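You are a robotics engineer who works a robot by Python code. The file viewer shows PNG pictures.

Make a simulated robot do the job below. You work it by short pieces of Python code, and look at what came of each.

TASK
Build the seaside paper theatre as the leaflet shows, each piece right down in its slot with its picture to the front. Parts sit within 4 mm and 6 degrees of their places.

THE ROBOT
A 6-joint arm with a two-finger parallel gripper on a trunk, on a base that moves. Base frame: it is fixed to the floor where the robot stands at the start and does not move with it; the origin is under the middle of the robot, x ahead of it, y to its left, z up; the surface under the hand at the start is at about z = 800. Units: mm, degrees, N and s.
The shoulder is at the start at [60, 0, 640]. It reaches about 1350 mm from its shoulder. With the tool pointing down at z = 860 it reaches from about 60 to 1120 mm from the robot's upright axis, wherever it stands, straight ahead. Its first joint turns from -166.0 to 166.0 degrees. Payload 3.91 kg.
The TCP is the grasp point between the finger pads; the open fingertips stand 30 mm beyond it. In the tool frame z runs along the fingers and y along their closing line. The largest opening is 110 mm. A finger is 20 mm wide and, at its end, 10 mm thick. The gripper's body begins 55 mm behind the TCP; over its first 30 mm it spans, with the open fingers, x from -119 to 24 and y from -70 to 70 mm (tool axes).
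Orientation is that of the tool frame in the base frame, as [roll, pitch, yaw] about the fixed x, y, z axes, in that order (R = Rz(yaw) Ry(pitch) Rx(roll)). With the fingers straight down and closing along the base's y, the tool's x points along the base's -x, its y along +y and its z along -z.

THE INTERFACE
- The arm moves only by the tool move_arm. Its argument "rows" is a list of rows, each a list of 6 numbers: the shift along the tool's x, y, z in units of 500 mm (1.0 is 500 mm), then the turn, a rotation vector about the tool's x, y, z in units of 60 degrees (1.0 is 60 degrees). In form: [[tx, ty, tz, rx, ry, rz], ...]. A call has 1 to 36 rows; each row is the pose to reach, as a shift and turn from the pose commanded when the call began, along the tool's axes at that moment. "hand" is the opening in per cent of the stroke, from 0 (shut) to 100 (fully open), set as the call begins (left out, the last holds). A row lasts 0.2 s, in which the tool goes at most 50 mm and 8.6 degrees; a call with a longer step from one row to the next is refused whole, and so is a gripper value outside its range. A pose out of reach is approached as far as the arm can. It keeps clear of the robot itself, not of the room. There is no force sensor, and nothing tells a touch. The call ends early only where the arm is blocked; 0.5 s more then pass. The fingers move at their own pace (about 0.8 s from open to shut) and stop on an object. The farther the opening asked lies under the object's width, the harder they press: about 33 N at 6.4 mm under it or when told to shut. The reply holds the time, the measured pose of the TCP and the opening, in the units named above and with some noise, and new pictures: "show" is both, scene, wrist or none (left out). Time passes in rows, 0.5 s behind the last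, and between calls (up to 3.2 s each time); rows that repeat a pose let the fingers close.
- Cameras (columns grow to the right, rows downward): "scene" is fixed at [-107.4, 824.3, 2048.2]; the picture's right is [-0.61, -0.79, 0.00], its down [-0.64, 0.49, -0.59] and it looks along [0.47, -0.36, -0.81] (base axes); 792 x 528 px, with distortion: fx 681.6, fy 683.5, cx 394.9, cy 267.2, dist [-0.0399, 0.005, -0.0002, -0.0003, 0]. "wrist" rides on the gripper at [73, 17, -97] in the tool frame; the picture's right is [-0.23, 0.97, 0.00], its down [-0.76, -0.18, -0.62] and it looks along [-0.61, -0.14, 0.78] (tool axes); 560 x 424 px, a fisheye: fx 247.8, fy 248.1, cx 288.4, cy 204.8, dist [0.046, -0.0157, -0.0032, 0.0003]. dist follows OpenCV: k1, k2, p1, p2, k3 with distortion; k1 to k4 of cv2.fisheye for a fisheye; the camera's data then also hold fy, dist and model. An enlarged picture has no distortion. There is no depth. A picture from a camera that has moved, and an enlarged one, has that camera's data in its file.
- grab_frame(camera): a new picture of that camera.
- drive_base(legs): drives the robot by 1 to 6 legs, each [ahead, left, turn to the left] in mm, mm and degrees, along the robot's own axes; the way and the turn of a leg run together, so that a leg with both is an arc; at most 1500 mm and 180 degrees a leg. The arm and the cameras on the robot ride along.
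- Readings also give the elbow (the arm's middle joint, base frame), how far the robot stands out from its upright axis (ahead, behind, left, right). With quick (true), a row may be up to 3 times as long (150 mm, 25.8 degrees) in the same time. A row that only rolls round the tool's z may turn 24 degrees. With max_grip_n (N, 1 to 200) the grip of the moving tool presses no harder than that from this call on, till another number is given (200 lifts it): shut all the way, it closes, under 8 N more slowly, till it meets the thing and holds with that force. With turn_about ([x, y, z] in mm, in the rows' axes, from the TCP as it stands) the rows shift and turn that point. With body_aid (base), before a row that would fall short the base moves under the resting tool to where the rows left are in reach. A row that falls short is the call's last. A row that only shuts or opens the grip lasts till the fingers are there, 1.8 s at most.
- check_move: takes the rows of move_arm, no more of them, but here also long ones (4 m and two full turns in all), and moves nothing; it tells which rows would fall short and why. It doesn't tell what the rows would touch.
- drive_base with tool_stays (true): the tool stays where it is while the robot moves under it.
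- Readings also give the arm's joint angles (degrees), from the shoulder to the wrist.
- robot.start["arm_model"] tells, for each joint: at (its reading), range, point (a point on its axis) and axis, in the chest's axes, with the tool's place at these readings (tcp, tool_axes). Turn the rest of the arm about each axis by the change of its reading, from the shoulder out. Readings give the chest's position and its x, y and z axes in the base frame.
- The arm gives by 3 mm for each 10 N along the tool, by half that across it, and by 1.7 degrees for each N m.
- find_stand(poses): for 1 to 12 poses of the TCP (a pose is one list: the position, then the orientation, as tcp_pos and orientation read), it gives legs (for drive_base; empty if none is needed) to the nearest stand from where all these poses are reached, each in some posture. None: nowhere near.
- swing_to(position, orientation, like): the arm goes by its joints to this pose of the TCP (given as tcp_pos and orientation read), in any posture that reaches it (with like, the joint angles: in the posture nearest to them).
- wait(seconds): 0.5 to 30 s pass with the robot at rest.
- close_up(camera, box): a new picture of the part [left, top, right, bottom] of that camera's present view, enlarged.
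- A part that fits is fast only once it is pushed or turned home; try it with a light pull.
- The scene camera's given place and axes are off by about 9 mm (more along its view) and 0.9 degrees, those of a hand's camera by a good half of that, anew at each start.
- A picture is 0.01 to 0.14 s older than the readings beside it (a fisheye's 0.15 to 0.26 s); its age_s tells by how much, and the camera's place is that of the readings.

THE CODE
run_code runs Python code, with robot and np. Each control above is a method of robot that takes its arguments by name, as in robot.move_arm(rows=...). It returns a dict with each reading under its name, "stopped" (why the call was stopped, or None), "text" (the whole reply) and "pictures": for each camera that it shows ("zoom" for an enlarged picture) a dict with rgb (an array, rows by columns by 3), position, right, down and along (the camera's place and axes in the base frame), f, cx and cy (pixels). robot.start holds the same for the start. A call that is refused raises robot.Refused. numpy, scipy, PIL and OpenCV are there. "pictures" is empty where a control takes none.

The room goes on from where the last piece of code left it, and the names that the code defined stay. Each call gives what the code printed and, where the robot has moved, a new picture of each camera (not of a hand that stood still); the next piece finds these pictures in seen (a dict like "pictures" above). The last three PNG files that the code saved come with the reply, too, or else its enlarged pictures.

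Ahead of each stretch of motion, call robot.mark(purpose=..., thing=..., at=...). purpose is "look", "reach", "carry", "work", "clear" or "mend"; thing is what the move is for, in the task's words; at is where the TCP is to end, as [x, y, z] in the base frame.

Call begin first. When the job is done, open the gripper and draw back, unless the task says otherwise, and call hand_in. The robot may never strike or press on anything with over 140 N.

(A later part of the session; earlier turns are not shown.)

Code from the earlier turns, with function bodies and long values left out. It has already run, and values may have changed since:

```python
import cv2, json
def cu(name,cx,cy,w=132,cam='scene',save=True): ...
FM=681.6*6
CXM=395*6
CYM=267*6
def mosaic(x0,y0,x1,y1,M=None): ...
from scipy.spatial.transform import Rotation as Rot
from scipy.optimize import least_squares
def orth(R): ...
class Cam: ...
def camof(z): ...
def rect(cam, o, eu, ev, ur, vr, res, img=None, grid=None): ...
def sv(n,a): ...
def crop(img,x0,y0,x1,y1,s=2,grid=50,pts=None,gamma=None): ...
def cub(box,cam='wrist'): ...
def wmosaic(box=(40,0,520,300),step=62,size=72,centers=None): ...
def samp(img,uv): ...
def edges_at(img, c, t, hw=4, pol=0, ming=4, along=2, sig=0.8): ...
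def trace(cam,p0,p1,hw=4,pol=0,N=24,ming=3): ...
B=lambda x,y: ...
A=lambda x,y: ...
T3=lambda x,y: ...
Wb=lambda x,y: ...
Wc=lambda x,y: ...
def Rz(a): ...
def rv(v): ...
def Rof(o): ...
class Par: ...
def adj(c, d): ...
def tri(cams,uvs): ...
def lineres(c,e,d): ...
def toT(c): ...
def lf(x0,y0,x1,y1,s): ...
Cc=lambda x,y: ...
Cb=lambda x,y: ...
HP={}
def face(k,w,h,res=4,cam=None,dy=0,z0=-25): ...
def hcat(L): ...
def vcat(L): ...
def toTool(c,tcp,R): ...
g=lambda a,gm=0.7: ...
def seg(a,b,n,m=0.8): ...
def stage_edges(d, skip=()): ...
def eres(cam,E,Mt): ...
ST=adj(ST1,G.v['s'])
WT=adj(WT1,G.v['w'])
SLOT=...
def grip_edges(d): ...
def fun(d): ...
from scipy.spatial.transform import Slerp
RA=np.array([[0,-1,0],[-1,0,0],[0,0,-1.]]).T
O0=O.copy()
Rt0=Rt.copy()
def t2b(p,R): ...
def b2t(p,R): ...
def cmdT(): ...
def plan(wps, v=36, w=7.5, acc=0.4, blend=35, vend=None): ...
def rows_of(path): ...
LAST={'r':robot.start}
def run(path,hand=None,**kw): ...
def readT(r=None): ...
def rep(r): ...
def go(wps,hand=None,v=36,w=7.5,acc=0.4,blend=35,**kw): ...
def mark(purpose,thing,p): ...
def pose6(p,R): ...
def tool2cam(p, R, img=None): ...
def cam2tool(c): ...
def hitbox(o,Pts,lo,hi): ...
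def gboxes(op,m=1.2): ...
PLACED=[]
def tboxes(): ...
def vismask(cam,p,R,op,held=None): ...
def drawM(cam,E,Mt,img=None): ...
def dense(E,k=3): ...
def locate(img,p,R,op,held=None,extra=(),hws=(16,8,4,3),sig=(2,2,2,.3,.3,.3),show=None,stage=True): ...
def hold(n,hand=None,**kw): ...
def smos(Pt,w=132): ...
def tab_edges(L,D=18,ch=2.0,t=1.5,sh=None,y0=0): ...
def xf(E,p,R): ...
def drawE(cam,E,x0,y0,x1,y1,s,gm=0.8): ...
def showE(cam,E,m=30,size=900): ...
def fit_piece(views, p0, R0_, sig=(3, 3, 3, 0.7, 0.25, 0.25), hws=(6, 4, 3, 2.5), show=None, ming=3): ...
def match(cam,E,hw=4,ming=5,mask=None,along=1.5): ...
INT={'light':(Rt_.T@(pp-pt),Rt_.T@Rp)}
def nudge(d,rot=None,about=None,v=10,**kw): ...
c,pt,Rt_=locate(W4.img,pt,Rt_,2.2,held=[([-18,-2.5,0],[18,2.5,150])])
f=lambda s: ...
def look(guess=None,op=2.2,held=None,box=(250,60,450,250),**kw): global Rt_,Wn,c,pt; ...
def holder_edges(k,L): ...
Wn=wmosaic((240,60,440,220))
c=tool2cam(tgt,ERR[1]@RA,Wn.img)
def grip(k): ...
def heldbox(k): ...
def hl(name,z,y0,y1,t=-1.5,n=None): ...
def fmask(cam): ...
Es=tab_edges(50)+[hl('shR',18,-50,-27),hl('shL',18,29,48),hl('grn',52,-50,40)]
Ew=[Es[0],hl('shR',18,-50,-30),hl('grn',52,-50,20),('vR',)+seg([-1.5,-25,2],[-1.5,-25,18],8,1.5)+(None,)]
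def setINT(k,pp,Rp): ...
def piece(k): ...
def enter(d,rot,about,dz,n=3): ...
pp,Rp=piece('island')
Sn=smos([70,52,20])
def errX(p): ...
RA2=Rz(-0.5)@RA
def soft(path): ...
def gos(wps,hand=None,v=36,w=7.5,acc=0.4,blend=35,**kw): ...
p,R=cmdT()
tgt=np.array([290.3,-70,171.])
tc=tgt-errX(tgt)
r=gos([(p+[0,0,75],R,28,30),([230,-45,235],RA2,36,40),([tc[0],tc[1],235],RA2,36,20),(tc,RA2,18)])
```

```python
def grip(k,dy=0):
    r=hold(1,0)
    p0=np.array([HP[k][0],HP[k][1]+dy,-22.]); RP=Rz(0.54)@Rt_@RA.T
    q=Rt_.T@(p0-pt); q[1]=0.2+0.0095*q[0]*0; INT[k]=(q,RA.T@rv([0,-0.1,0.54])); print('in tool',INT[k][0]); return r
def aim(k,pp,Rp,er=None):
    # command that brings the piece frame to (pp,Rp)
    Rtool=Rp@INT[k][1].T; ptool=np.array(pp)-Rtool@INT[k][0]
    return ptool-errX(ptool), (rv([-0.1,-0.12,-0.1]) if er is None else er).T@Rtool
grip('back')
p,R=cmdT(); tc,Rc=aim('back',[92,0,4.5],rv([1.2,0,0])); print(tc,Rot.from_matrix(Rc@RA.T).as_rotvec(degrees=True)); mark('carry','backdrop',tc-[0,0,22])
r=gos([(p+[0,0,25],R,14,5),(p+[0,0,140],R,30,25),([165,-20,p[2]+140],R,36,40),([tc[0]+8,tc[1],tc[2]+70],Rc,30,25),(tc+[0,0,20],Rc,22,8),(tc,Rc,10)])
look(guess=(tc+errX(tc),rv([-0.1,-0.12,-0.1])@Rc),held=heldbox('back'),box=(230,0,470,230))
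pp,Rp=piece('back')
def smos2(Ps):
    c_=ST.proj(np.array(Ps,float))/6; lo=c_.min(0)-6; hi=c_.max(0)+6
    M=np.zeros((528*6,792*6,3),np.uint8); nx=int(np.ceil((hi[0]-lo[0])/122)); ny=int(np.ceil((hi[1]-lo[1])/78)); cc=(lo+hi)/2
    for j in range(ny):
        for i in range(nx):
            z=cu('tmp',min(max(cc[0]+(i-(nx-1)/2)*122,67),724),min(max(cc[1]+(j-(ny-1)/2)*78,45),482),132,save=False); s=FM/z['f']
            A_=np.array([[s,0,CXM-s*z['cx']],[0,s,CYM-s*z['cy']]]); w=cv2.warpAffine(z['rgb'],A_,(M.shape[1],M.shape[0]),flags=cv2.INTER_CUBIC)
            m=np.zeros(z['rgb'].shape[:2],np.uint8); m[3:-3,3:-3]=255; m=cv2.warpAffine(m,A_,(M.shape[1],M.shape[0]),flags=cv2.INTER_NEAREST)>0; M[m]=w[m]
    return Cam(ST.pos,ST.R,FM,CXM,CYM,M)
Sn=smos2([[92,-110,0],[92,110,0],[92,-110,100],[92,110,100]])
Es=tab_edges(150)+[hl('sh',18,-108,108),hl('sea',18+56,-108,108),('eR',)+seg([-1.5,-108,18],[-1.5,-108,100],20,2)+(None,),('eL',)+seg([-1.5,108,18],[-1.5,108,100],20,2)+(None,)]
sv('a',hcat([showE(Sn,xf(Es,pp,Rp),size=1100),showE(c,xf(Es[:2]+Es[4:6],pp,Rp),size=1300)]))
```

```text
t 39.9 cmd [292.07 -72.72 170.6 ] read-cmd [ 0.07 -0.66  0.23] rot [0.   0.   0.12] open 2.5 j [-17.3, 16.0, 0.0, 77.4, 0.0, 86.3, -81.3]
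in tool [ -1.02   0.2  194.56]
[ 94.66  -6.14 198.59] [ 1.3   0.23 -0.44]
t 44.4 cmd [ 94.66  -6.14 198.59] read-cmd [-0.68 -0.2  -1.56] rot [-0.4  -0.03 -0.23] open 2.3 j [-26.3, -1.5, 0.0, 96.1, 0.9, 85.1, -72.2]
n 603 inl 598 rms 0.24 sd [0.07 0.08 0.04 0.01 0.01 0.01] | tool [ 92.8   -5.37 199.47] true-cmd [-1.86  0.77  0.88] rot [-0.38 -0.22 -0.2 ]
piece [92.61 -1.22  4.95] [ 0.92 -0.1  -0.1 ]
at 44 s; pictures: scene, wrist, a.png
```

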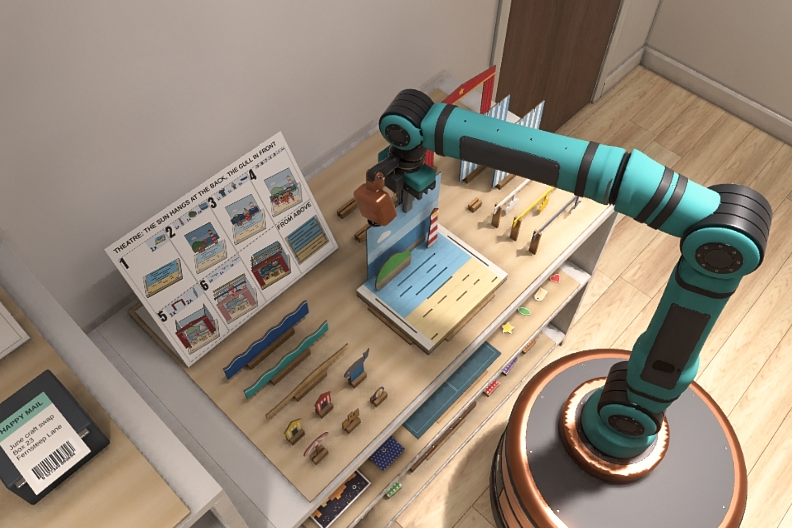

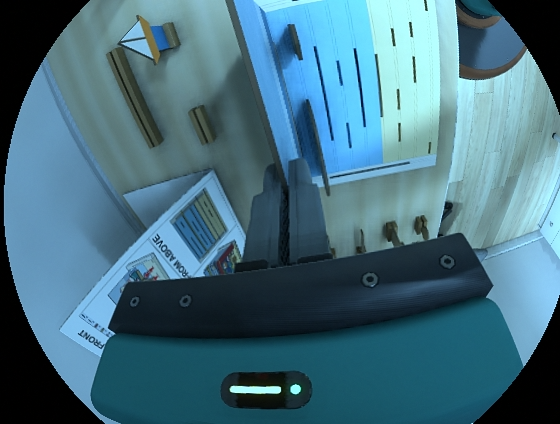

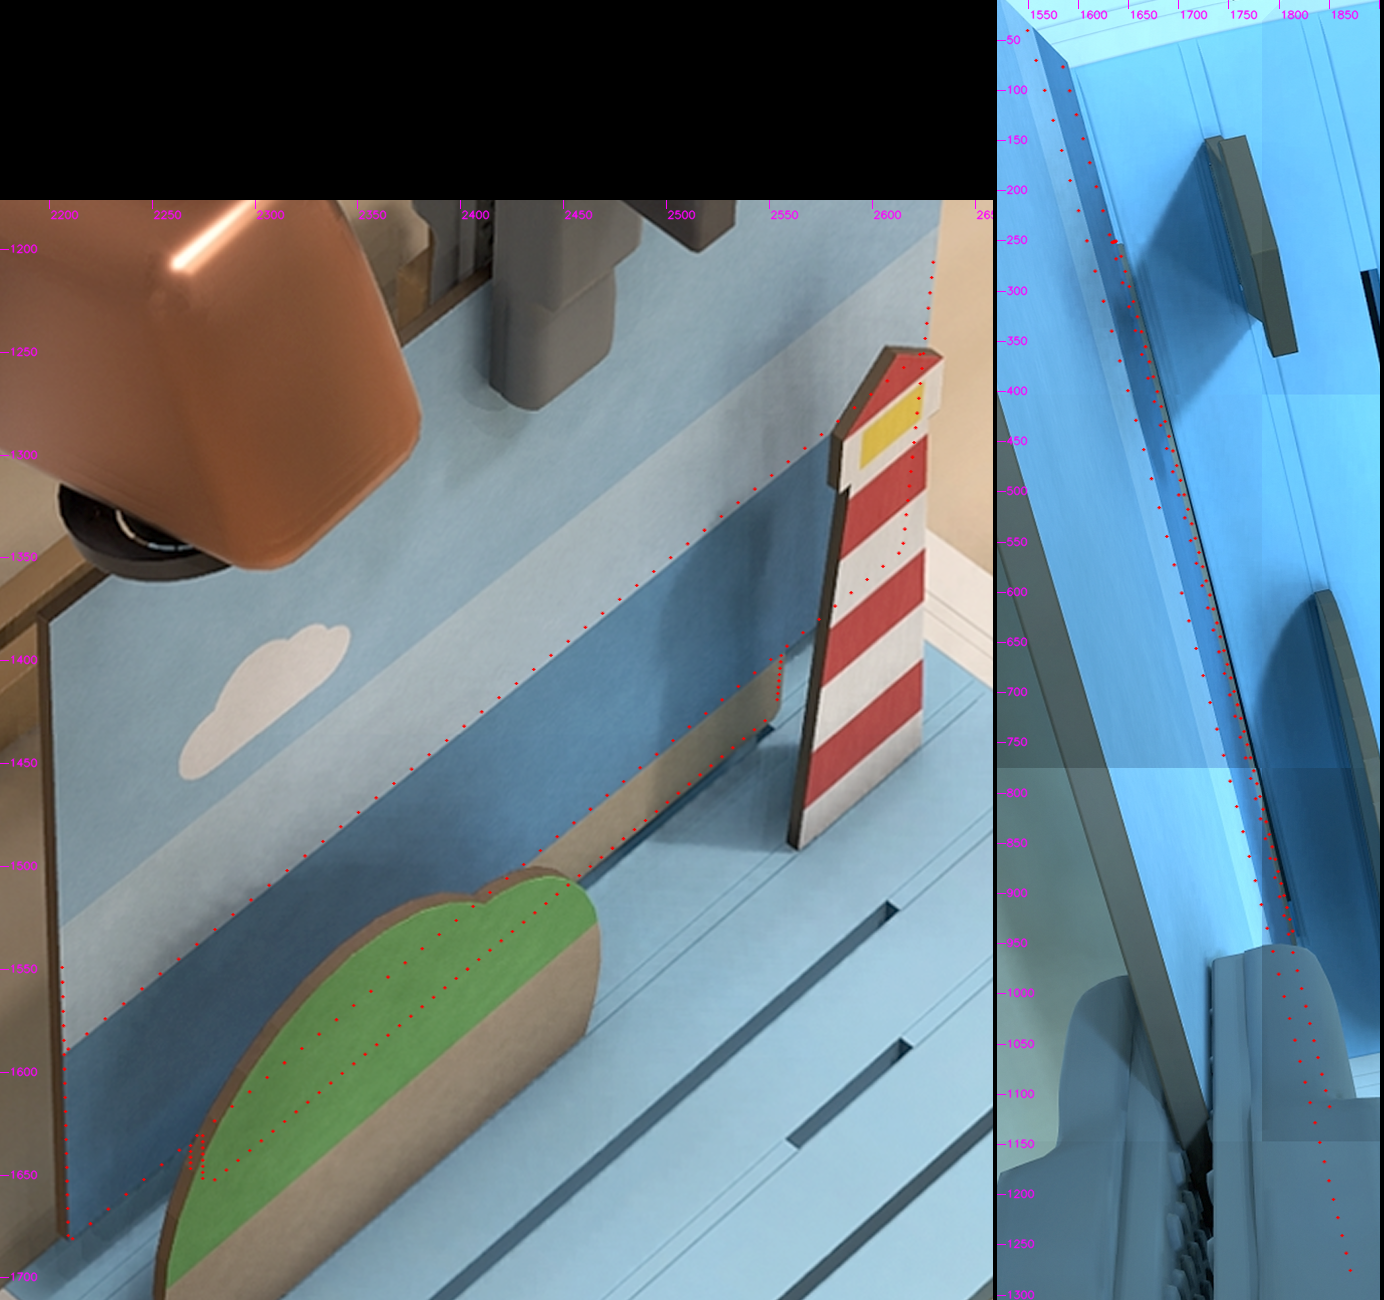

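```python
Ew=[hl('sea',74,-100,60),hl('shR',18,-106,-78),hl('topf',188,-60,5),hl('topb',188,-60,5,t=1.5)]
pp,Rp=fit_piece([(Sn,Es,0.3,fmask(Sn)),(c,Ew,0.4,fmask(c))],pp+[-0.5,0,0],Rp,hws=(4,3,2.5,2),sig=(3,3,3,0.7,0.3,0.5))
print('in tool',Rt_.T@(pp-pt),Rot.from_matrix(Rp@(Rt_@RA.T).T).as_rotvec(degrees=True))
def tabview(cam,k,pp,Rp,y0,y1,res=14):
    x,y,L=SLOT[k]; im=g(rect(cam,[x,y,0],[0,-1,0],[1,0,0],(y0,y1),(-6,6),res),0.8)
    b=pp+np.array([[-1.5,s,0] for s in np.arange(-L/2+2,L/2-1,4)])@Rp.T; q=cam.hit(cam.proj(b),0)
    for a in q: cv2.circle(im,(int((-(a[1]-y)-y0)*res*16),int((6-(a[0]-x))*res*16)),20,(255,0,0),-1,cv2.LINE_AA,4)
    return im
sv('a',vcat([tabview(c,'back',pp,Rp,-15,95),tabview(c,'back',pp,Rp,-90,20)]))
print('corners',pp+Rp@[0,-73,0],pp+Rp@[0,73,0])
```

```text
bot:14 -0.42/0.29 sh:11 -0.26/0.39 sea:42 0.07/0.20 eR:1 0.10/0.00 eL:20 -0.01/0.06
   sea:42 -0.16/0.33 shR:14 0.30/0.05
piece [92.3  -1.42  4.7 ] rot [ 0.66  0.03 -0.38] sd [0.03 0.08 0.05 0.04 0.02 0.01]
in tool [ -0.81   0.51 194.81] [-0.26  0.03  0.26]
corners [ 91.81 -74.41   3.85] [92.78 71.58  5.54]
at 44 s; pictures: a.png
```

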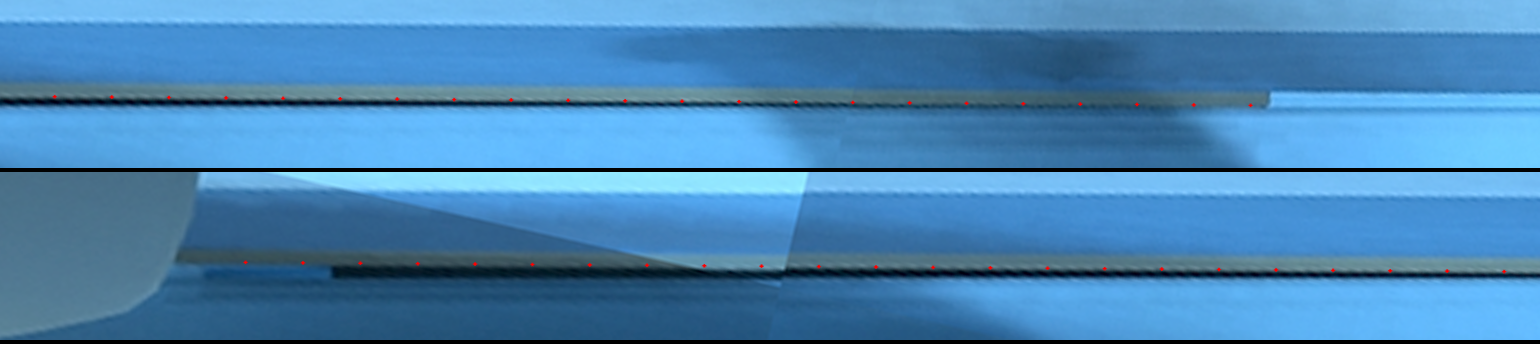

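```python
def corr(k,pp,Rp,pg,Rg,n=1):
    # move so that the piece goes from (pp,Rp) to (pg,Rg)
    Q=Rg@Rp.T; p,R=cmdT(); p2=np.array(pg)+Q@(pt-pp)-(pt-p); R2=Q@R
    sl=Slerp([0,1],Rot.from_matrix([R,R2]))
    return run([(p+(p2-p)*a,sl(a).as_matrix()) for a in list(np.arange(1,n)/n)+[0.85,0.99,1]])
setINT('back',pp,Rp)
r=corr('back',pp,Rp,[92,0,2.6],rv([1.1,0,0]))
look(held=heldbox('back'),box=(230,0,470,200)); pp,Rp=piece('back')
Sn=smos2([[92,-110,0],[92,110,0],[92,-110,100],[92,110,100]])
pp,Rp=fit_piece([(Sn,Es,0.3,fmask(Sn)),(c,Ew,0.4,fmask(c))],pp,Rp,hws=(2.5,2),sig=(3,3,3,0.7,0.3,0.5))
sv('a',vcat([tabview(c,'back',pp,Rp,-15,95),tabview(c,'back',pp,Rp,-90,20)]))
print('corners',pp+Rp@[0,-73,0],pp+Rp@[0,73,0])
```

```text
t 45.1 cmd [ 94.27  -6.2  196.46] read-cmd [ 0.63 -0.08  0.08] rot [-0.24  0.   -0.02] open 2.3 j [-26.1, -1.5, 0.0, 96.3, 1.5, 84.8, -73.0]
n 587 inl 584 rms 0.23 sd [0.07 0.08 0.04 0.01 0.01 0.01] | tool [ 92.64  -5.61 197.63] true-cmd [-1.63  0.59  1.17] rot [-0.21 -0.16 -0.09]
piece [92.    0.4   2.91] [1.27 0.06 0.11]
   bot:12 -0.68/0.20 vR:7 0.11/0.08 sh:11 -0.49/0.48 sea:42 0.13/0.22 eR:1 0.06/0.00 eL:20 -0.02/0.07
   sea:42 -0.03/0.26 shR:14 0.06/0.04 topf:1 -0.16/0.00 topb:5 -0.25/0.05
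piece [91.82  0.98  3.81] rot [1.36 0.15 0.16] sd [0.02 0.05 0.05 0.03 0.01 0.01]
corners [ 92.02 -71.99   2.07] [91.62 73.96  5.54]
at 45 s; pictures: scene, wrist, a.png
```

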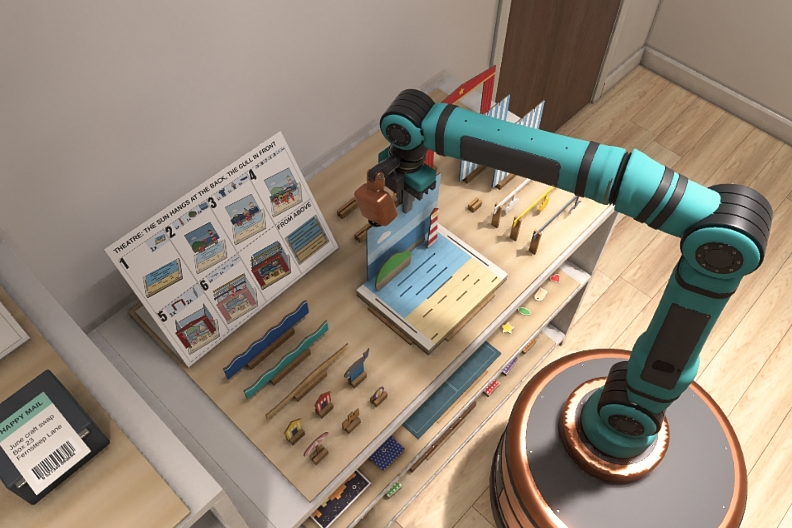

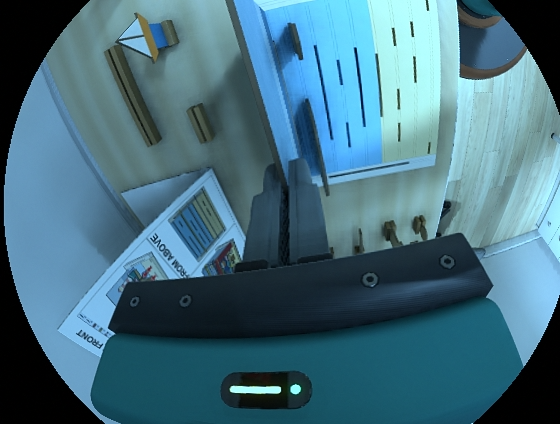

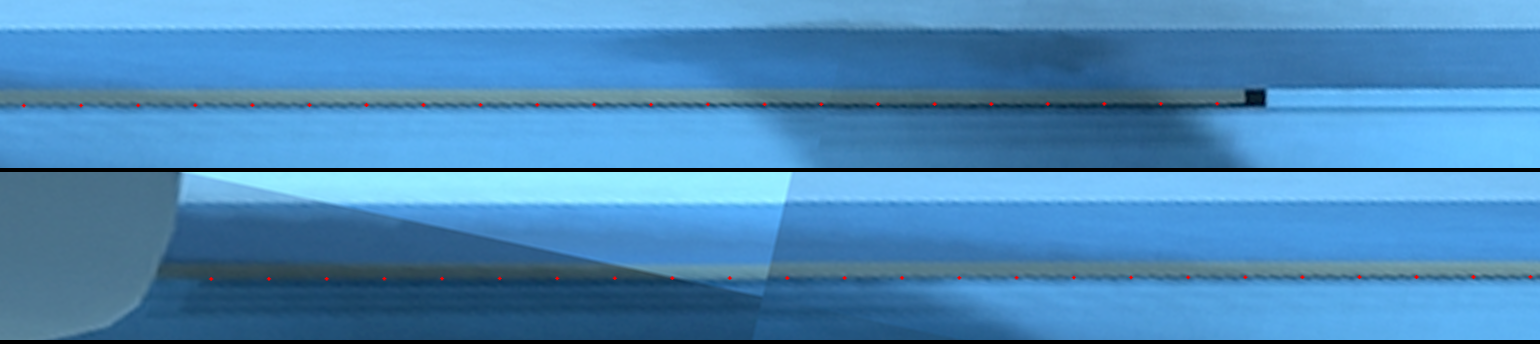

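```python
def enter(d,rot,about,dz,n=3,rot2=None):
    p,R=cmdT(); Q=rv(rot); ab=np.array(about)-(pt-p); p2=p+np.array([d[0],d[1],0])+(Q-np.eye(3))@(p-ab); R2=Q@R
    path=[(p2-[0,0,0.2],R2)]+[(p2-[0,0,0.2+(dz-0.2)*(i+1)/n],R2) for i in range(n)]
    return run(soft(path))
setINT('back',pp,Rp)
r=enter([0.0,-0.9],[0,0,-0.1],pp+Rp@[0,-73,0],8.0,4)
look(held=heldbox('back'),box=(230,0,470,200)); pp,Rp=piece('back')
Sn=smos2([[92,-110,0],[92,110,0],[92,-110,100],[92,110,100]])
pp,Rp=fit_piece([(Sn,Es[4:],0.3,fmask(Sn)),(c,Ew,0.4,fmask(c))],pp,Rp,hws=(2.5,2),sig=(3,3,3,0.7,0.3,0.5))
sv('a',vcat([tabview(c,'back',pp,Rp,-15,95),tabview(c,'back',pp,Rp,-90,20),g(rect(Sn,[90.5,0,0],[0,-1,0],[0,0,1],(-115,115),(-10,35),6.5,grid=5))]))
print('corners',pp+Rp@[0,-73,0],pp+Rp@[0,73,0])
```

```text
t 46.8 cmd [ 94.38  -7.11 188.46] read-cmd [-0.67 -0.31 -0.22] rot [-0.14  0.    0.08] open 2.3 j [-26.0, -1.5, 0.0, 97.1, 1.5, 83.9, -73.0]
n 586 inl 580 rms 0.24 sd [0.06 0.08 0.04 0.01 0.01 0.01] | tool [ 91.94  -6.14 190.09] true-cmd [-2.44  0.97  1.63] rot [-0.14 -0.34 -0.02]
piece [91.75  0.67 -3.72] [ 1.42 -0.03  0.13]
   sh:13 -0.81/0.52 sea:42 0.03/0.16 eL:20 0.01/0.09
   sea:41 0.18/0.33 shR:14 -0.27/0.07 topf:23 0.04/0.11 topb:19 -0.13/0.57
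piece [91.89  0.9  -3.62] rot [ 1.53 -0.02  0.15] sd [0.02 0.08 0.05 0.05 0.   0.01]
corners [ 92.08 -72.08  -5.57] [91.7  73.87 -1.68]
at 47 s; pictures: scene, wrist, a.png
```

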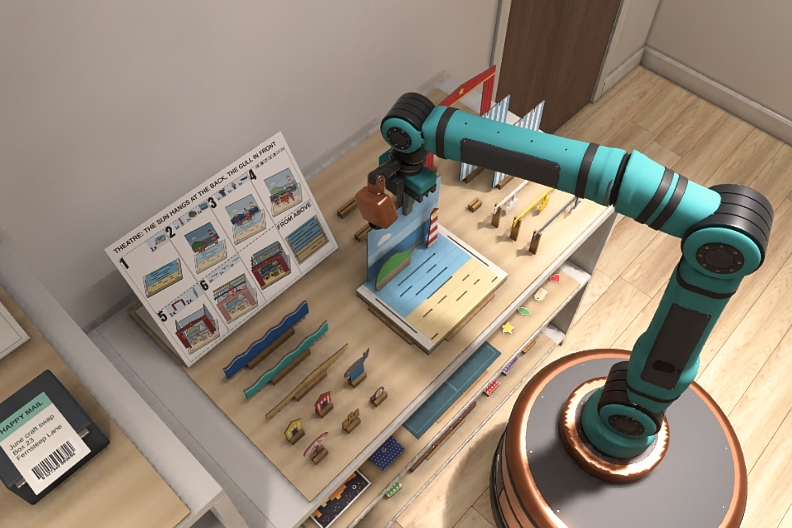

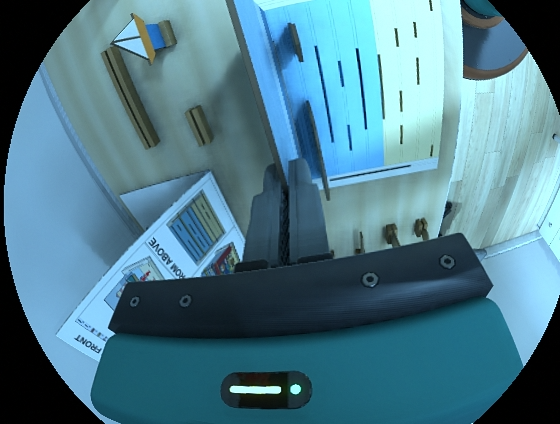

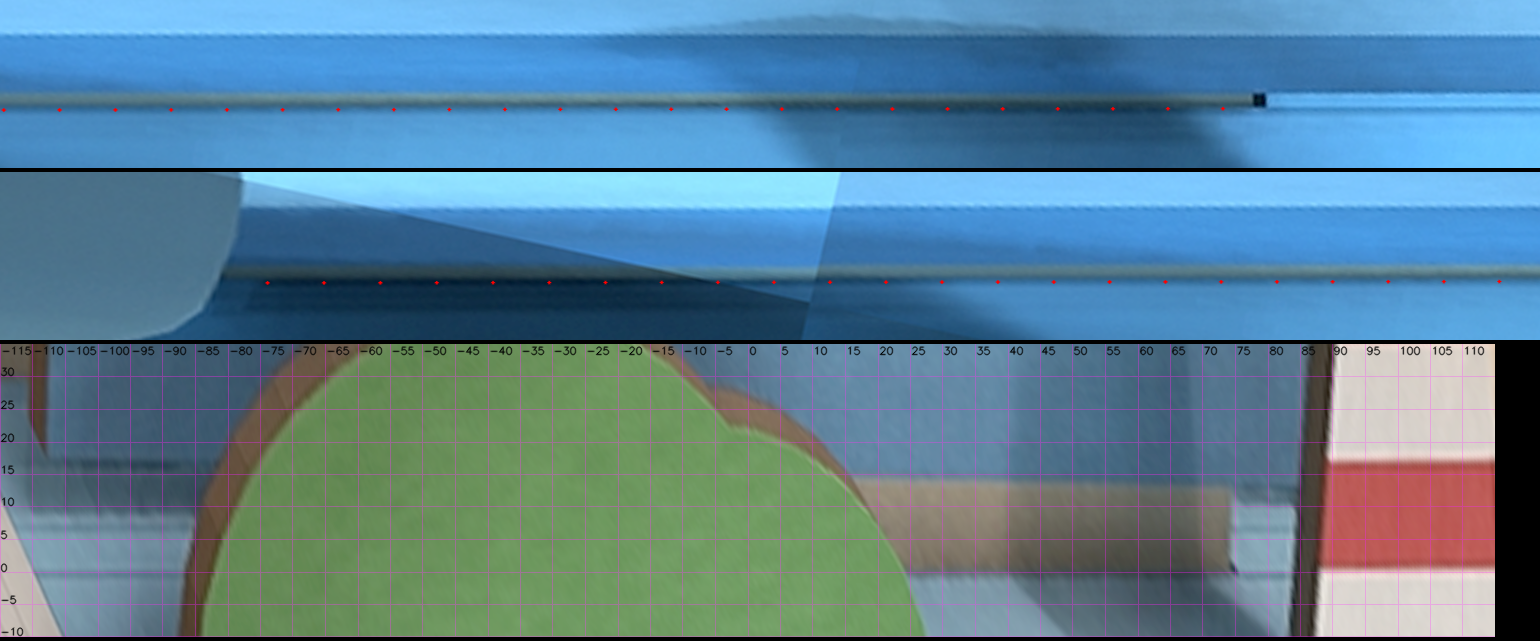

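```python
def home(k,pp,Rp,Rg=np.eye(3),over=2.0,n=4,dy=None):
    x,y,L=SLOT[k]; pg=np.array([pp[0],y if dy is None else pp[1]+dy,pp[2]]); Q=rv([Rot.from_matrix(Rg@Rp.T).as_rotvec(degrees=True)[0],0,0])
    p,R=cmdT(); p2=pg+Q@(pt-pp)-(pt-p); R2=Q@R; sl=Slerp([0,1],Rot.from_matrix([R,R2])); dz=-18-pp[2]-over
    path=[]
    for i in range(1,n+1):
        a=min(1,1.6*i/n); path.append((p+(p2-p)*a+[0,0,dz*i/n],sl(a).as_matrix()))
    return run(soft(path))
mark('work','backdrop',cmdT()[0]-[0,0,15]); setINT('back',pp,Rp)
r=home('back',pp,Rp,n=5)
look(guess=(np.array([92,0,-18])-RA@INT['back'][0],RA2),held=heldbox('back'),box=(230,0,470,200)); pp,Rp=piece('back')
Sn=smos2([[92,-110,0],[92,110,0],[92,-110,100],[92,110,100]])
sv('a',g(rect(Sn,[90.5,0,0],[0,-1,0],[0,0,1],(-115,115),(-10,65),6.5,grid=5)))
```

```text
t 48.2 cmd [ 94.38  -2.84 172.2 ] read-cmd [-0.2   1.63  2.84] rot [-0.11 -0.19 -0.02] open 2.3 j [-27.0, -1.2, 0.0, 98.3, 0.1, 82.8, -71.9]
n 582 inl 578 rms 0.27 sd [0.06 0.07 0.04 0.01 0.01 0.01] | tool [ 92.01  -1.44 175.54] true-cmd [-2.37  1.4   3.34] rot [-0.12 -0.27 -0.08]
piece [ 91.74   0.53 -18.3 ] [0.03 0.05 0.09]
at 48 s; pictures: scene, wrist, a.png
```

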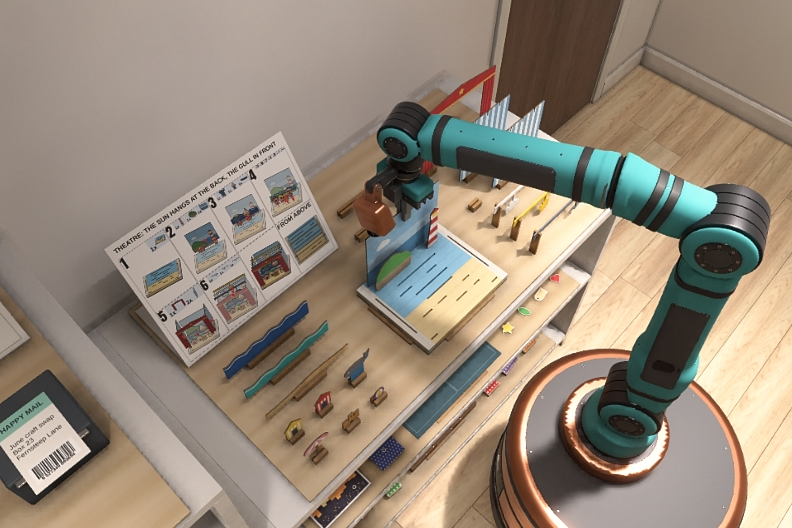

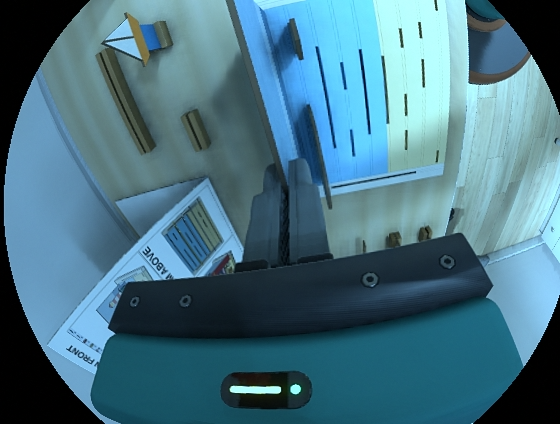

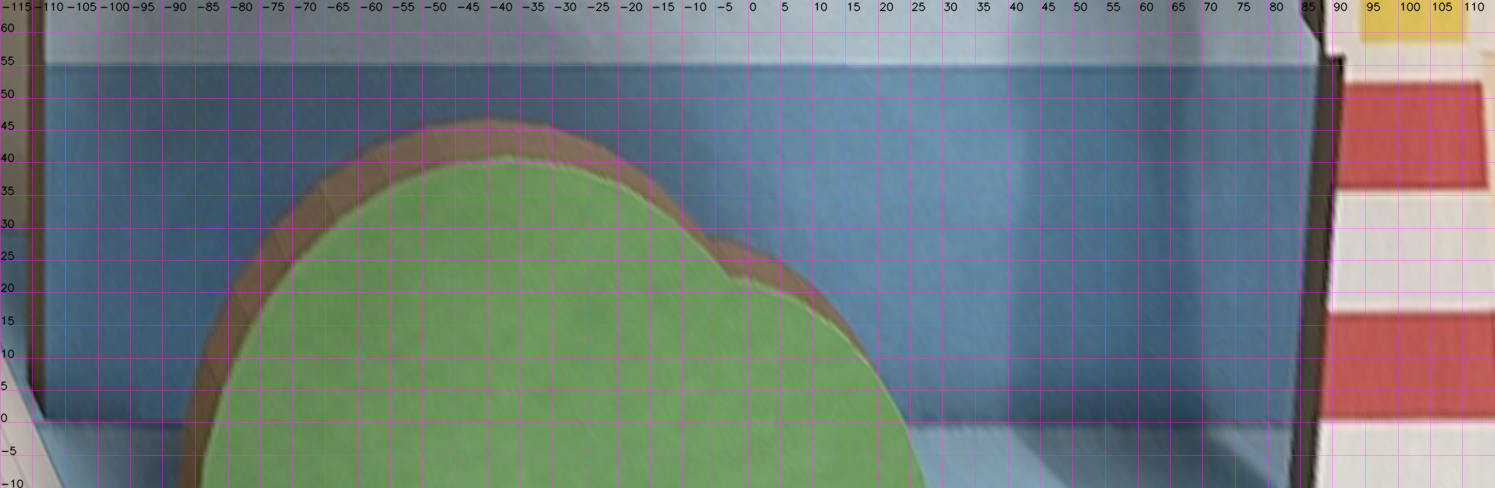

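```python
Sh=smos2([pt+[-60,130,60],pt+[60,130,200],pt+[-60,-110,60],pt+[60,-110,260],pt+[0,0,-30]])
q=Sh.proj(pt+[0,0,110]); sv('a',crop(Sh.img,q[0]-400,q[1]-400,q[0]+350,q[1]+350,1.6,gamma=0.75)); print(q)
ShT=toTool(Sh,pt,Rt_)
p0T,R0T=cam2tool(WT); S0T=toTool(ST,p0T,R0T); print(ShT.pos,S0T.pos)
```

```text
[2429.87 1012.21]
[ -658.09   596.01 -1054.29] [ 692.21  943.04 -965.27]
at 48 s; pictures: a.png
```

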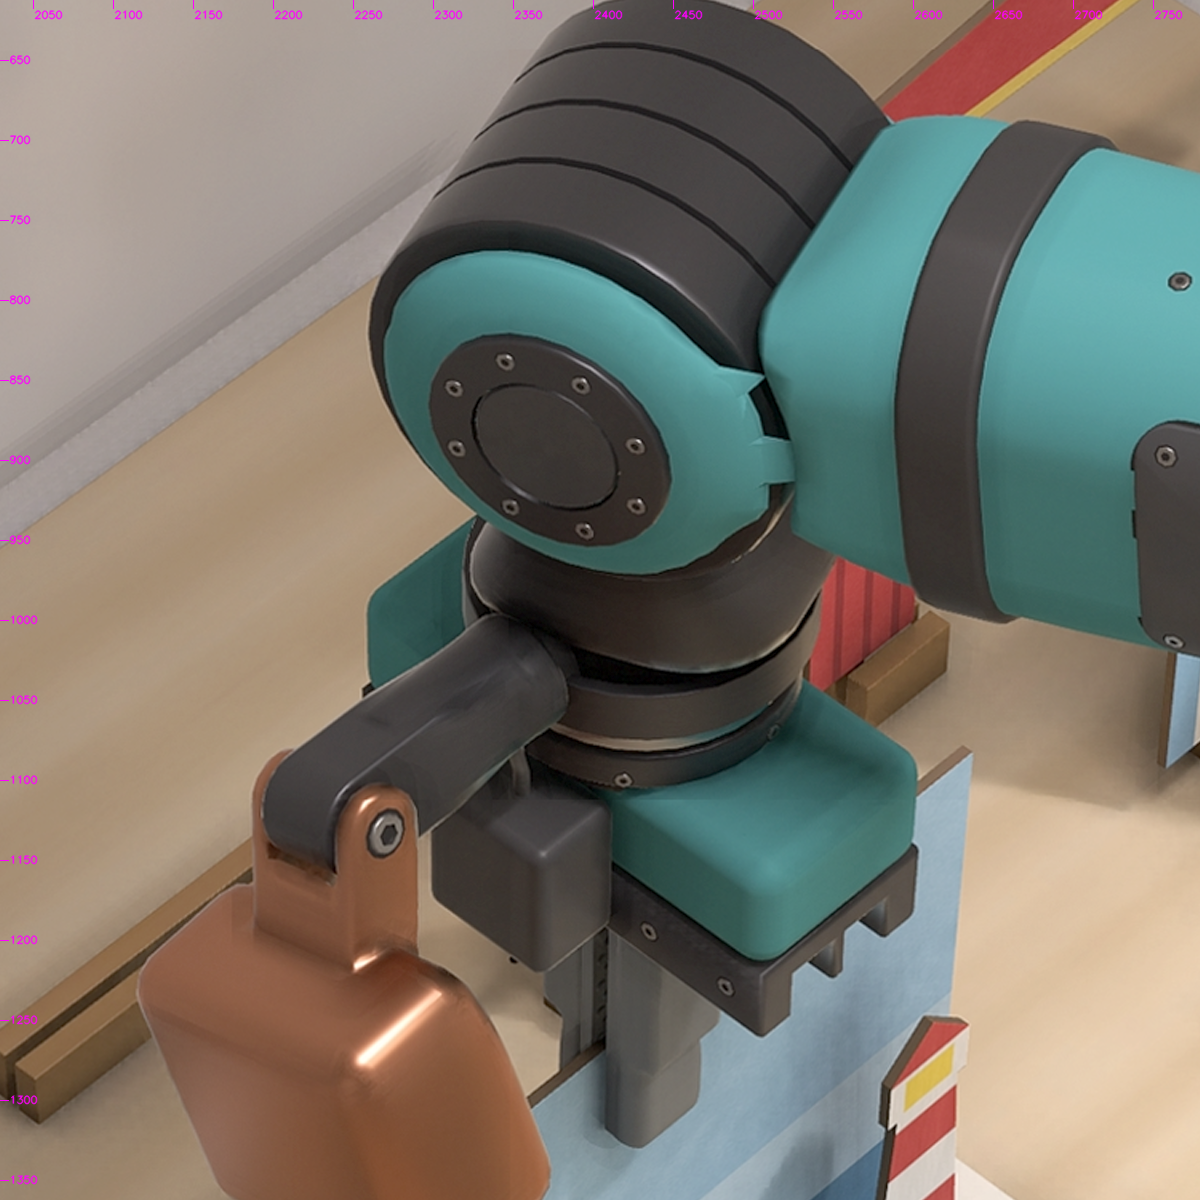

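```python
Sh=smos2([pt+[-60,170,0],pt+[60,170,200],pt+[-60,30,0],pt+[60,30,200]]); ShT=toTool(Sh,pt,Rt_)
N=lambda x,y:(2029+x/1.6,612+y/1.6); A0=lambda x,y:(2950+x/1.6,y/1.6)
print('hinge',tri([ShT,S0T],[N(386,833),A0(353,192)]),'upper corner',tri([ShT,S0T],[N(365,1058),A0(140,255)]),'u2',tri([ShT,S0T],[N(430,1000),A0(238,303)]))
def wire(im,cam,x0,y0,s,lo,hi,col=(0,255,0)):
    C=np.array([[a,b,c_] for a in (lo[0],hi[0]) for b in (lo[1],hi[1]) for c_ in (lo[2],hi[2])],float); q=((cam.proj(C)-[x0,y0])*s).astype(int)
    for i in range(8):
        for j in range(i):
            if bin(i^j).count('1')==1: cv2.line(im,tuple(map(int,q[i])),tuple(map(int,q[j])),col,1,cv2.LINE_AA)
ims=[]
for cam,(x0,y0) in ((ShT,(2050,1030)),(S0T,(2930,20))):
    im=crop(cam.img,x0,y0,x0+400,y0+450,2,gamma=0.75); wire(im,cam,x0,y0,2,(-125,-28,-135),(-70,28,-66)); ims.append(im)
sv('a',hcat(ims))
```

```text
hinge [ -85.23   13.98 -133.24] upper corner [-115.98   39.68 -113.  ] u2 [ -94.08   33.81 -109.51]
at 48 s; pictures: a.png
```

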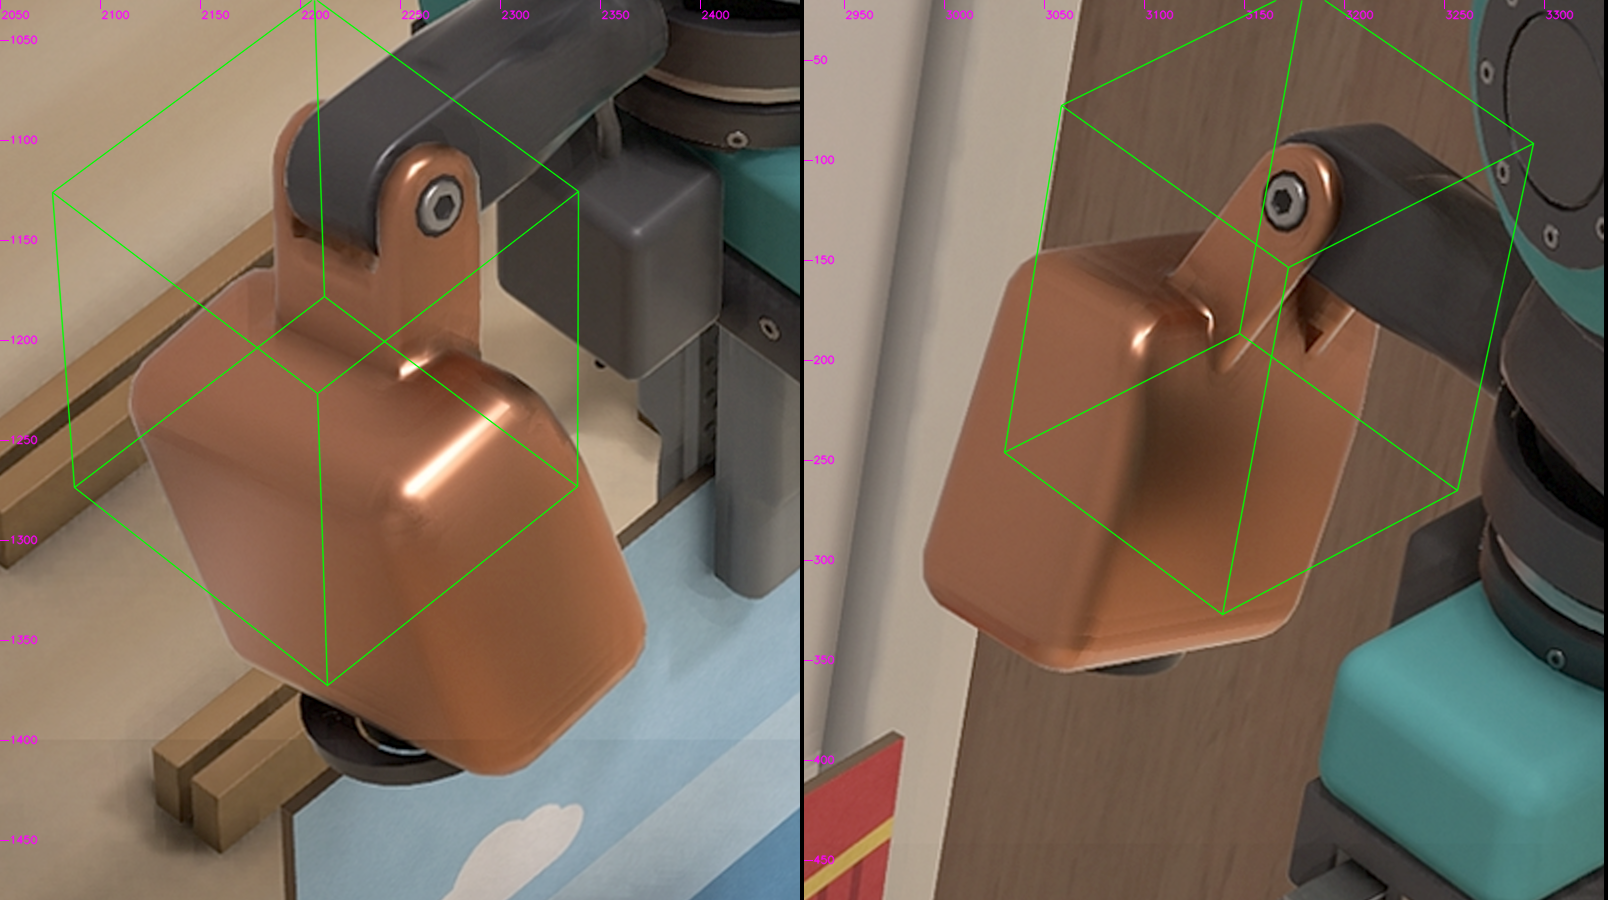

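```python
for a,b in (((2300,1413),(2991,310)),((2372,1348),(3061,352))):
    X=tri([ShT,S0T],[a,b]); print(X,ShT.proj(X)-a,S0T.proj(X)-b)
for z in (-55,-60,-65,-70): print(z,ShT.hit(np.array([[2167,1360],[2118,1225]]),z),S0T.hit(np.array([[3175,330],[3215,185]]),z))
print('small box',ShT.hit(np.array([N(541,972),N(432,898),N(610,925)]),-23.5,0),ShT.hit(np.array([N(541,972),N(432,898),N(610,925)]),-45,0))
```

```text
[-114.08   54.57  -58.77] [0.72 1.66] [ 1.32 -1.04]
[-81.06  53.14 -60.65] [0.   0.01] [ 0. -0.]
-55 [[-125.77    7.73  -55.  ]
 [ -98.29  -42.57  -55.  ]] [[ -70.83    7.87  -55.  ]
 [-121.11  -59.81  -55.  ]]
-60 [[-128.43   10.67  -60.  ]
 [-101.09  -39.38  -60.  ]] [[ -66.64   13.    -60.  ]
 [-116.64  -54.3   -60.  ]]
-65 [[-131.09   13.62  -65.  ]
 [-103.9   -36.18  -65.  ]] [[ -62.45   18.14  -65.  ]
 [-112.17  -48.79  -65.  ]]
-70 [[-133.76   16.56  -70.  ]
 [-106.7   -32.99  -70.  ]] [[ -58.25   23.28  -70.  ]
 [-107.71  -43.28  -70.  ]]
small box [[-23.5   -4.06 -26.43]
 [-23.5  -35.44 -24.22]
 [-23.5   14.8  -56.44]] [[-45.    16.27 -61.26]
 [-45.   -14.04 -59.12]
 [-45.    34.49 -90.24]]
at 48 s; pictures: none, as the robot has not moved
```

```python
AM=robot.start['arm_model']; JI=[0,1,3,4,5,6]
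CH=np.array(robot.start['chest position']); CA=orth(np.array(robot.start['chest axes'])).T
def fk(q):
    Rm=np.eye(3); t=np.zeros(3); pts=[]; axs=[]
    for i,qi in zip(JI,q):
        a=np.array(AM['axis'][i]); p=np.array(AM['point'][i]); pts.append(Rm@p+t); axs.append(Rm@a)
        Q=rv(a/np.linalg.norm(a)*(qi-AM['at'][i])); t=Rm@(p-Q@p)+t; Rm=Rm@Q
    toT_=lambda p:Rt0.T@(CA@p+CH-O0)
    return toT_(Rm@np.array(AM['tcp'])+t),Rt0.T@CA@Rm@orth(np.array(AM['tool_axes']).T),[toT_(p) for p in pts],[Rt0.T@CA@a for a in axs]
def ik(p,R,q0):
    f=lambda q:(lambda o:np.r_[o[0]-p,5*Rot.from_matrix(o[1]@R.T).as_rotvec(degrees=True)])(fk(q))
    return least_squares(f,q0).x
def qnow(): return np.array(LAST['r']['joint angles'])[JI]
o=fk(qnow()); print(o[0],pt,o[2])
Sa=smos2([o[2][4]+[60,0,60],o[2][4]-[0,-60,80],o[2][3],o[2][3]+[0,0,80],o[2][3]-[0,0,80]])
w=o[2][4]+(pt-o[0]); ax=o[3][3]; q=Sa.proj(np.array([w,w-ax*400])); x0,y0=q.min(0)-250; x1,y1=q.max(0)+300
im=crop(Sa.img,x0,y0,x1,y1,0.9)
for s in range(0,400,40):
    cc=w-ax*s; u=Sa.proj(cc); rad=50*Sa.f/((cc-Sa.pos)@Sa.R[2]); cv2.circle(im,(int((u[0]-x0)*.9),int((u[1]-y0)*.9)),int(rad*.9),(255,255,0),1,cv2.LINE_AA)
sv('a',im)
```

```text
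[ 91.26  -1.56 175.95] [ 92.01  -1.44 175.54] [array([-462.96, -182.24, -340.96]), array([-462.95, -182.31, -190.96]), array([-430.8 , -171.84,  402.65]), array([-260.15, -116.25,  426.85]), array([ 91.03,  -2.04, 380.95]), array([ 91.05,  -1.88, 310.95])]
at 48 s; pictures: a.png
```

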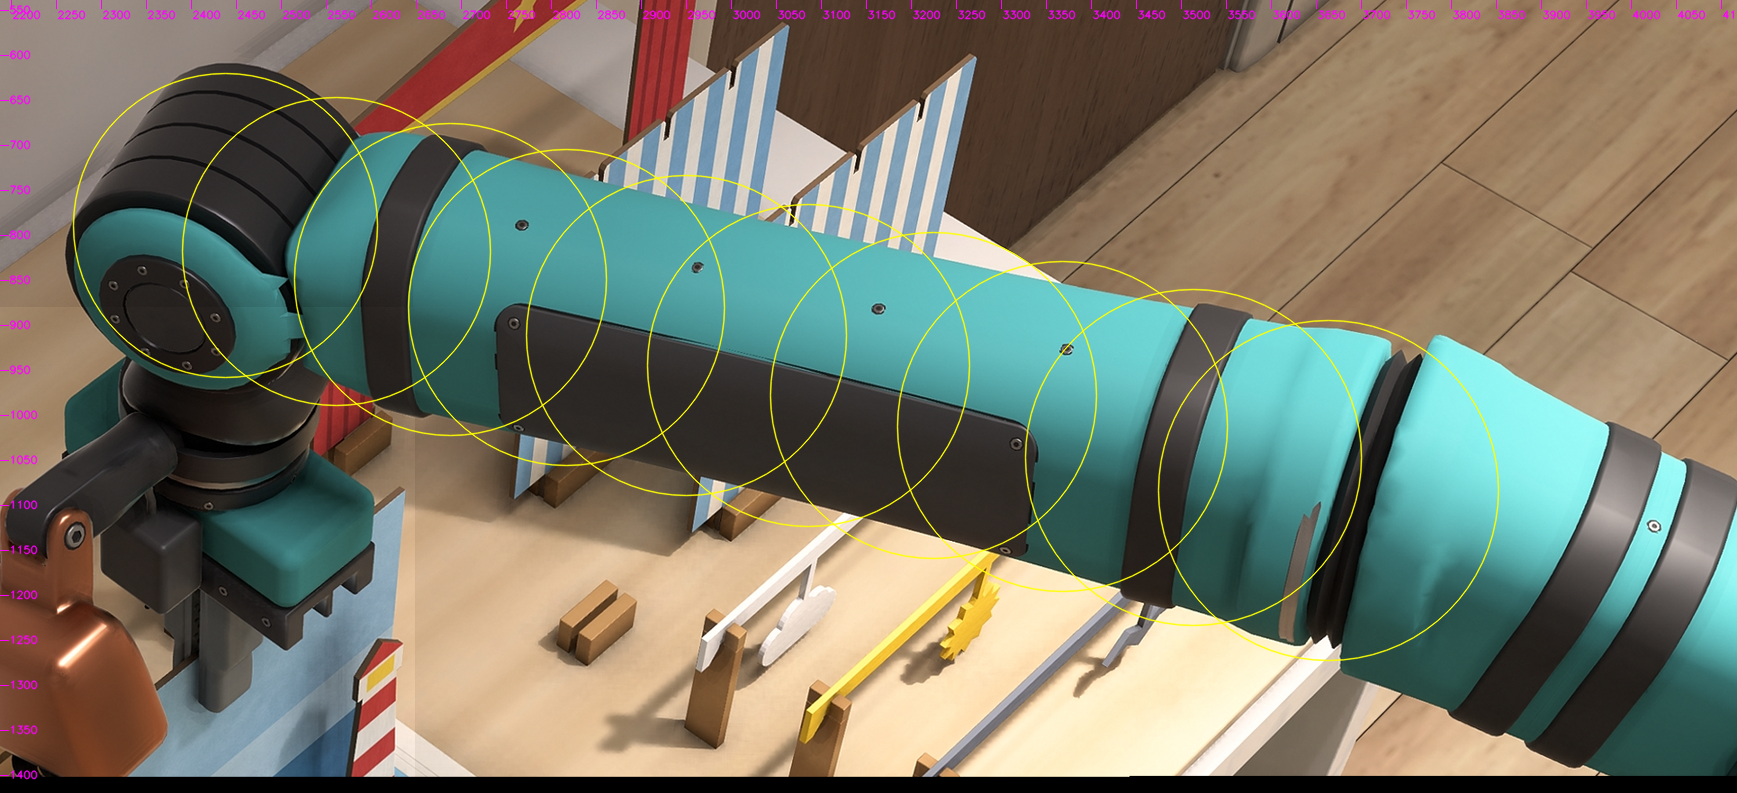

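```python
from matplotlib.path import Path as MP
```

```text
Traceback (most recent call last):
  File "code61", line 1, in <module>
    from matplotlib.path import Path as MP
ModuleNotFoundError: No module named 'matplotlib'
at 48 s; pictures: none, as the robot has not moved
```

```python
def wave(f): 
    u=np.linspace(-108,108,73); return [(-108,0)]+[(a,f(a)) for a in u]+[(108,0)]
# outlines: u to the right, w above the shoulder
OUT={'back':[(-108,0),(-108,170),(108,170),(108,0)],'light':[(-17,0),(-13,114),(0,127),(13,114),(17,0)],
'island':[(-50,0),(-56,30),(-50,58),(-35,80),(-10,88),(8,83),(24,70),(42,60),(54,30),(52,0)],
'blue':wave(lambda u:45.5+4*np.cos((u-9.5)*2*np.pi/43.5)),'green':wave(lambda u:32.5+4*np.cos((u+4)*2*np.pi/54.5)),'sand':wave(lambda u:18.5+4*np.cos((u-14)*2*np.pi/185)),
'whale':[(-18,0),(-18,31),(-32,38),(-32,52),(-18,59),(-4,61),(12,58),(20,54),(20,67),(36,68),(30,43),(18,35),(18,0)],
'boat':[(-15,0),(-15,30),(-21,30),(-30,47),(-23,47),(1,95),(23,47),(30,47),(21,30),(15,30),(15,0)],
'red':[(-18,0),(-21,36),(0,56),(21,36),(18,0)],'yellow':[(-18,0),(-21,36),(0,56),(21,36),(18,0)],
'parasol':[(-11,0),(-11,6),(-3,6),(-3,44),(-30,44),(-22,56),(0,62),(22,56),(30,44),(3,44),(3,6),(11,6),(11,0)],
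'castle':[(-21,0),(-21,28),(-6,28),(-6,38),(6,38),(6,28),(21,28),(21,0)],'ball':[(-9,0),(-14,14),(-10,24),(0,28),(10,24),(14,14),(9,0)],
'wallF':[(-82,0),(-82,170),(82,170),(82,0)],'wallB':[(-82,0),(-82,170),(82,170),(82,0)],
'arch':[(-128,0),(-128,184),(0,200),(128,184),(128,0),(88,0),(88,158),(-88,158),(-88,0)]}
for k,u0 in (('cloud',-50),('sun',0),('gull',50)): OUT[k]=[(-130,40),(-130,59),(130,59),(130,40),(120,40),(120,49),(u0+3,49),(u0+3,28),(u0+27,28),(u0+27,-8),(u0-27,-8),(u0-27,28),(u0-3,28),(u0-3,49),(-120,49),(-120,40)]
def cloud(k,tab=False):
    P_=np.array(OUT[k],float); pts=[]
    for a,b in zip(P_,np.roll(P_,-1,0)): pts.append(np.linspace(a,b,max(2,int(np.linalg.norm(b-a)/3)+1)))
    lo,hi=P_.min(0),P_.max(0); gr=np.stack(np.meshgrid(np.arange(lo[0],hi[0],6),np.arange(lo[1],hi[1],6)),-1).reshape(-1,2)
    ct=P_.astype(np.float32).reshape(-1,1,2); pts.append(gr[[cv2.pointPolygonTest(ct,(float(a),float(b)),False)>0 for a,b in gr]])
    if tab and k not in('cloud','sun','gull'):
        for y0,L in ([(98,18),(-98,18)] if k=='arch' else [(0,120 if k.startswith('wall') else SLOT[k][2])]):
            pts.append(np.stack(np.meshgrid(np.linspace(y0-L/2,y0+L/2,int(L/4)),[-18,-12,-6]),-1).reshape(-1,2))
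    q=np.concatenate(pts); return np.concatenate([np.c_[np.full(len(q),s),-q[:,0],q[:,1]+18] for s in (-1.5,1.5)])
CL={k:cloud(k) for k in OUT}; CLT={k:cloud(k,True) for k in OUT}
POSE={k:(np.array([HP[k][0],HP[k][1],-22.]),np.eye(3)) for k in OUT}
for k in ('light','island','back'): POSE[k]=(np.array([SLOT[k][0],SLOT[k][1],-18.]),np.eye(3))
def gridpts(o,a,b,na,nb): return (np.array(o,float)+np.linspace(0,1,na)[:,None,None]*np.array(a,float)+np.linspace(0,1,nb)[None,:,None]*np.array(b,float)).reshape(-1,3)
FIX={'leaflet':gridpts([226,69,-22],[149,0,264],[0,420,0],35,50),'stage':gridpts([-105,-130,0],[210,0,0],[0,260,0],36,44),'board':gridpts([-150,-500,-22],[560,0,0],[0,1000,0],57,100)}
def hboxes(op):
    h=op/2; Bx={'rail':([-24,-54,-102],[24,54,-55]),'copper':([-122,-22,-145],[-55,58,-55]),'flange':([-38,-38,-170],[38,38,-100]),'small':([-47,-18,-92],[-23,18,-58]),'cam':([30,-5,-125],[100,40,-78])}
    for s in (1,-1):
        for nm,x,t,z0,z1 in (('tip',10,10,3,30),('fin',11,15,-40,3),('car',12.5,17,-56,-39)): Bx[nm+str(s)]=([-x,min(s*h,s*(h+t)),z0],[x,max(s*h,s*(h+t)),z1])
    return Bx
from scipy.spatial import cKDTree
def clear(path,op,target=None,held=None,thr=12,sub=3):
    obs={k:CL[k]@POSE[k][1].T+POSE[k][0] for k in POSE if k!=held}; obs.update(FIX); res={}; q=qnow(); qs=[]
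    full=[]; prev=cmdT()
    for p,R in path:
        for a in np.arange(1,sub+1)/sub: full.append((prev[0]+(p-prev[0])*a,Slerp([0,1],Rot.from_matrix([prev[1],R]))(a).as_matrix()))
        prev=(p,R)
    trees={k:cKDTree(v) for k,v in obs.items()} if held else None
    for i,(p,R) in enumerate(full):
        p=p+errX(p); R=Rz(0.45)@R
        if i%sub==sub-1 or i==0: q=ik(p,R,q); qs.append(q); o=fk(q)
        for k,X in obs.items():
            Q=(X-p)@R; ds={}
            for nm,(lo,hi) in hboxes(op).items():
                if k==target and nm[:3] in('tip','fin'): continue
                ds[nm]=np.linalg.norm(np.maximum(np.maximum(np.array(lo)-Q,Q-np.array(hi)),0),axis=1).min()
            w=p-205*R[:,2]; ds['wrist']=np.linalg.norm(X-w,axis=1).min()-58
            t=np.clip((X-w)@(-o[3][3]),0,520); ds['arm']=np.linalg.norm(X-w+t[:,None]*o[3][3],axis=1).min()-50
            if held and k not in('board','stage'):
                Hh=(CLT[held]@INT[held][1].T+INT[held][0])@(Rz(-0.55)@R).T+p; ds['HELD']=trees[k].query(Hh)[0].min()
            for nm,d in ds.items():
                if d<thr and d<res.get((nm,k),(1e9,))[0]: res[(nm,k)]=(round(float(d),1),i//sub)
    qs=np.array(qs); print('rows',len(path),'clear',res,'| j range',qs.min(0).round(0),qs.max(0).round(0))
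PHI=30; RB2=Rz(-0.5)@rv([PHI,0,0])@RA
tgt=np.array([140,345-95,21.])-30*RB2[:,2]; tc=tgt-errX(tgt); print(tgt)
p,R=cmdT()
pathB=soft(plan([(p+[0,0,65],R,28,25),([120,150,p[2]+65],Rz(-0.5)@rv([PHI*0.6,0,0])@RA,36,60),([tc[0],tc[1],190],RB2,36,40),(tc+[0,0,30],RB2,30,5),(tc,RB2,15)]))
clear(pathB,15,target='blue',thr=25)
```

```text
[139.87 235.    46.98]
rows 19 clear {('tip1', 'back'): (5.7, 0), ('fin1', 'back'): (6.0, 0), ('tip-1', 'back'): (6.1, 0), ('fin-1', 'back'): (6.4, 0), ('cam', 'back'): (6.1, 11), ('flange', 'back'): (13.4, 18), ('wrist', 'back'): (17.6, 18), ('arm', 'back'): (20.0, 18)} | j range [-37.  -1.  87.   0.  58. -77.] [-27.  11. 101.  32.  88. -67.]
at 48 s; pictures: none, as the robot has not moved
```

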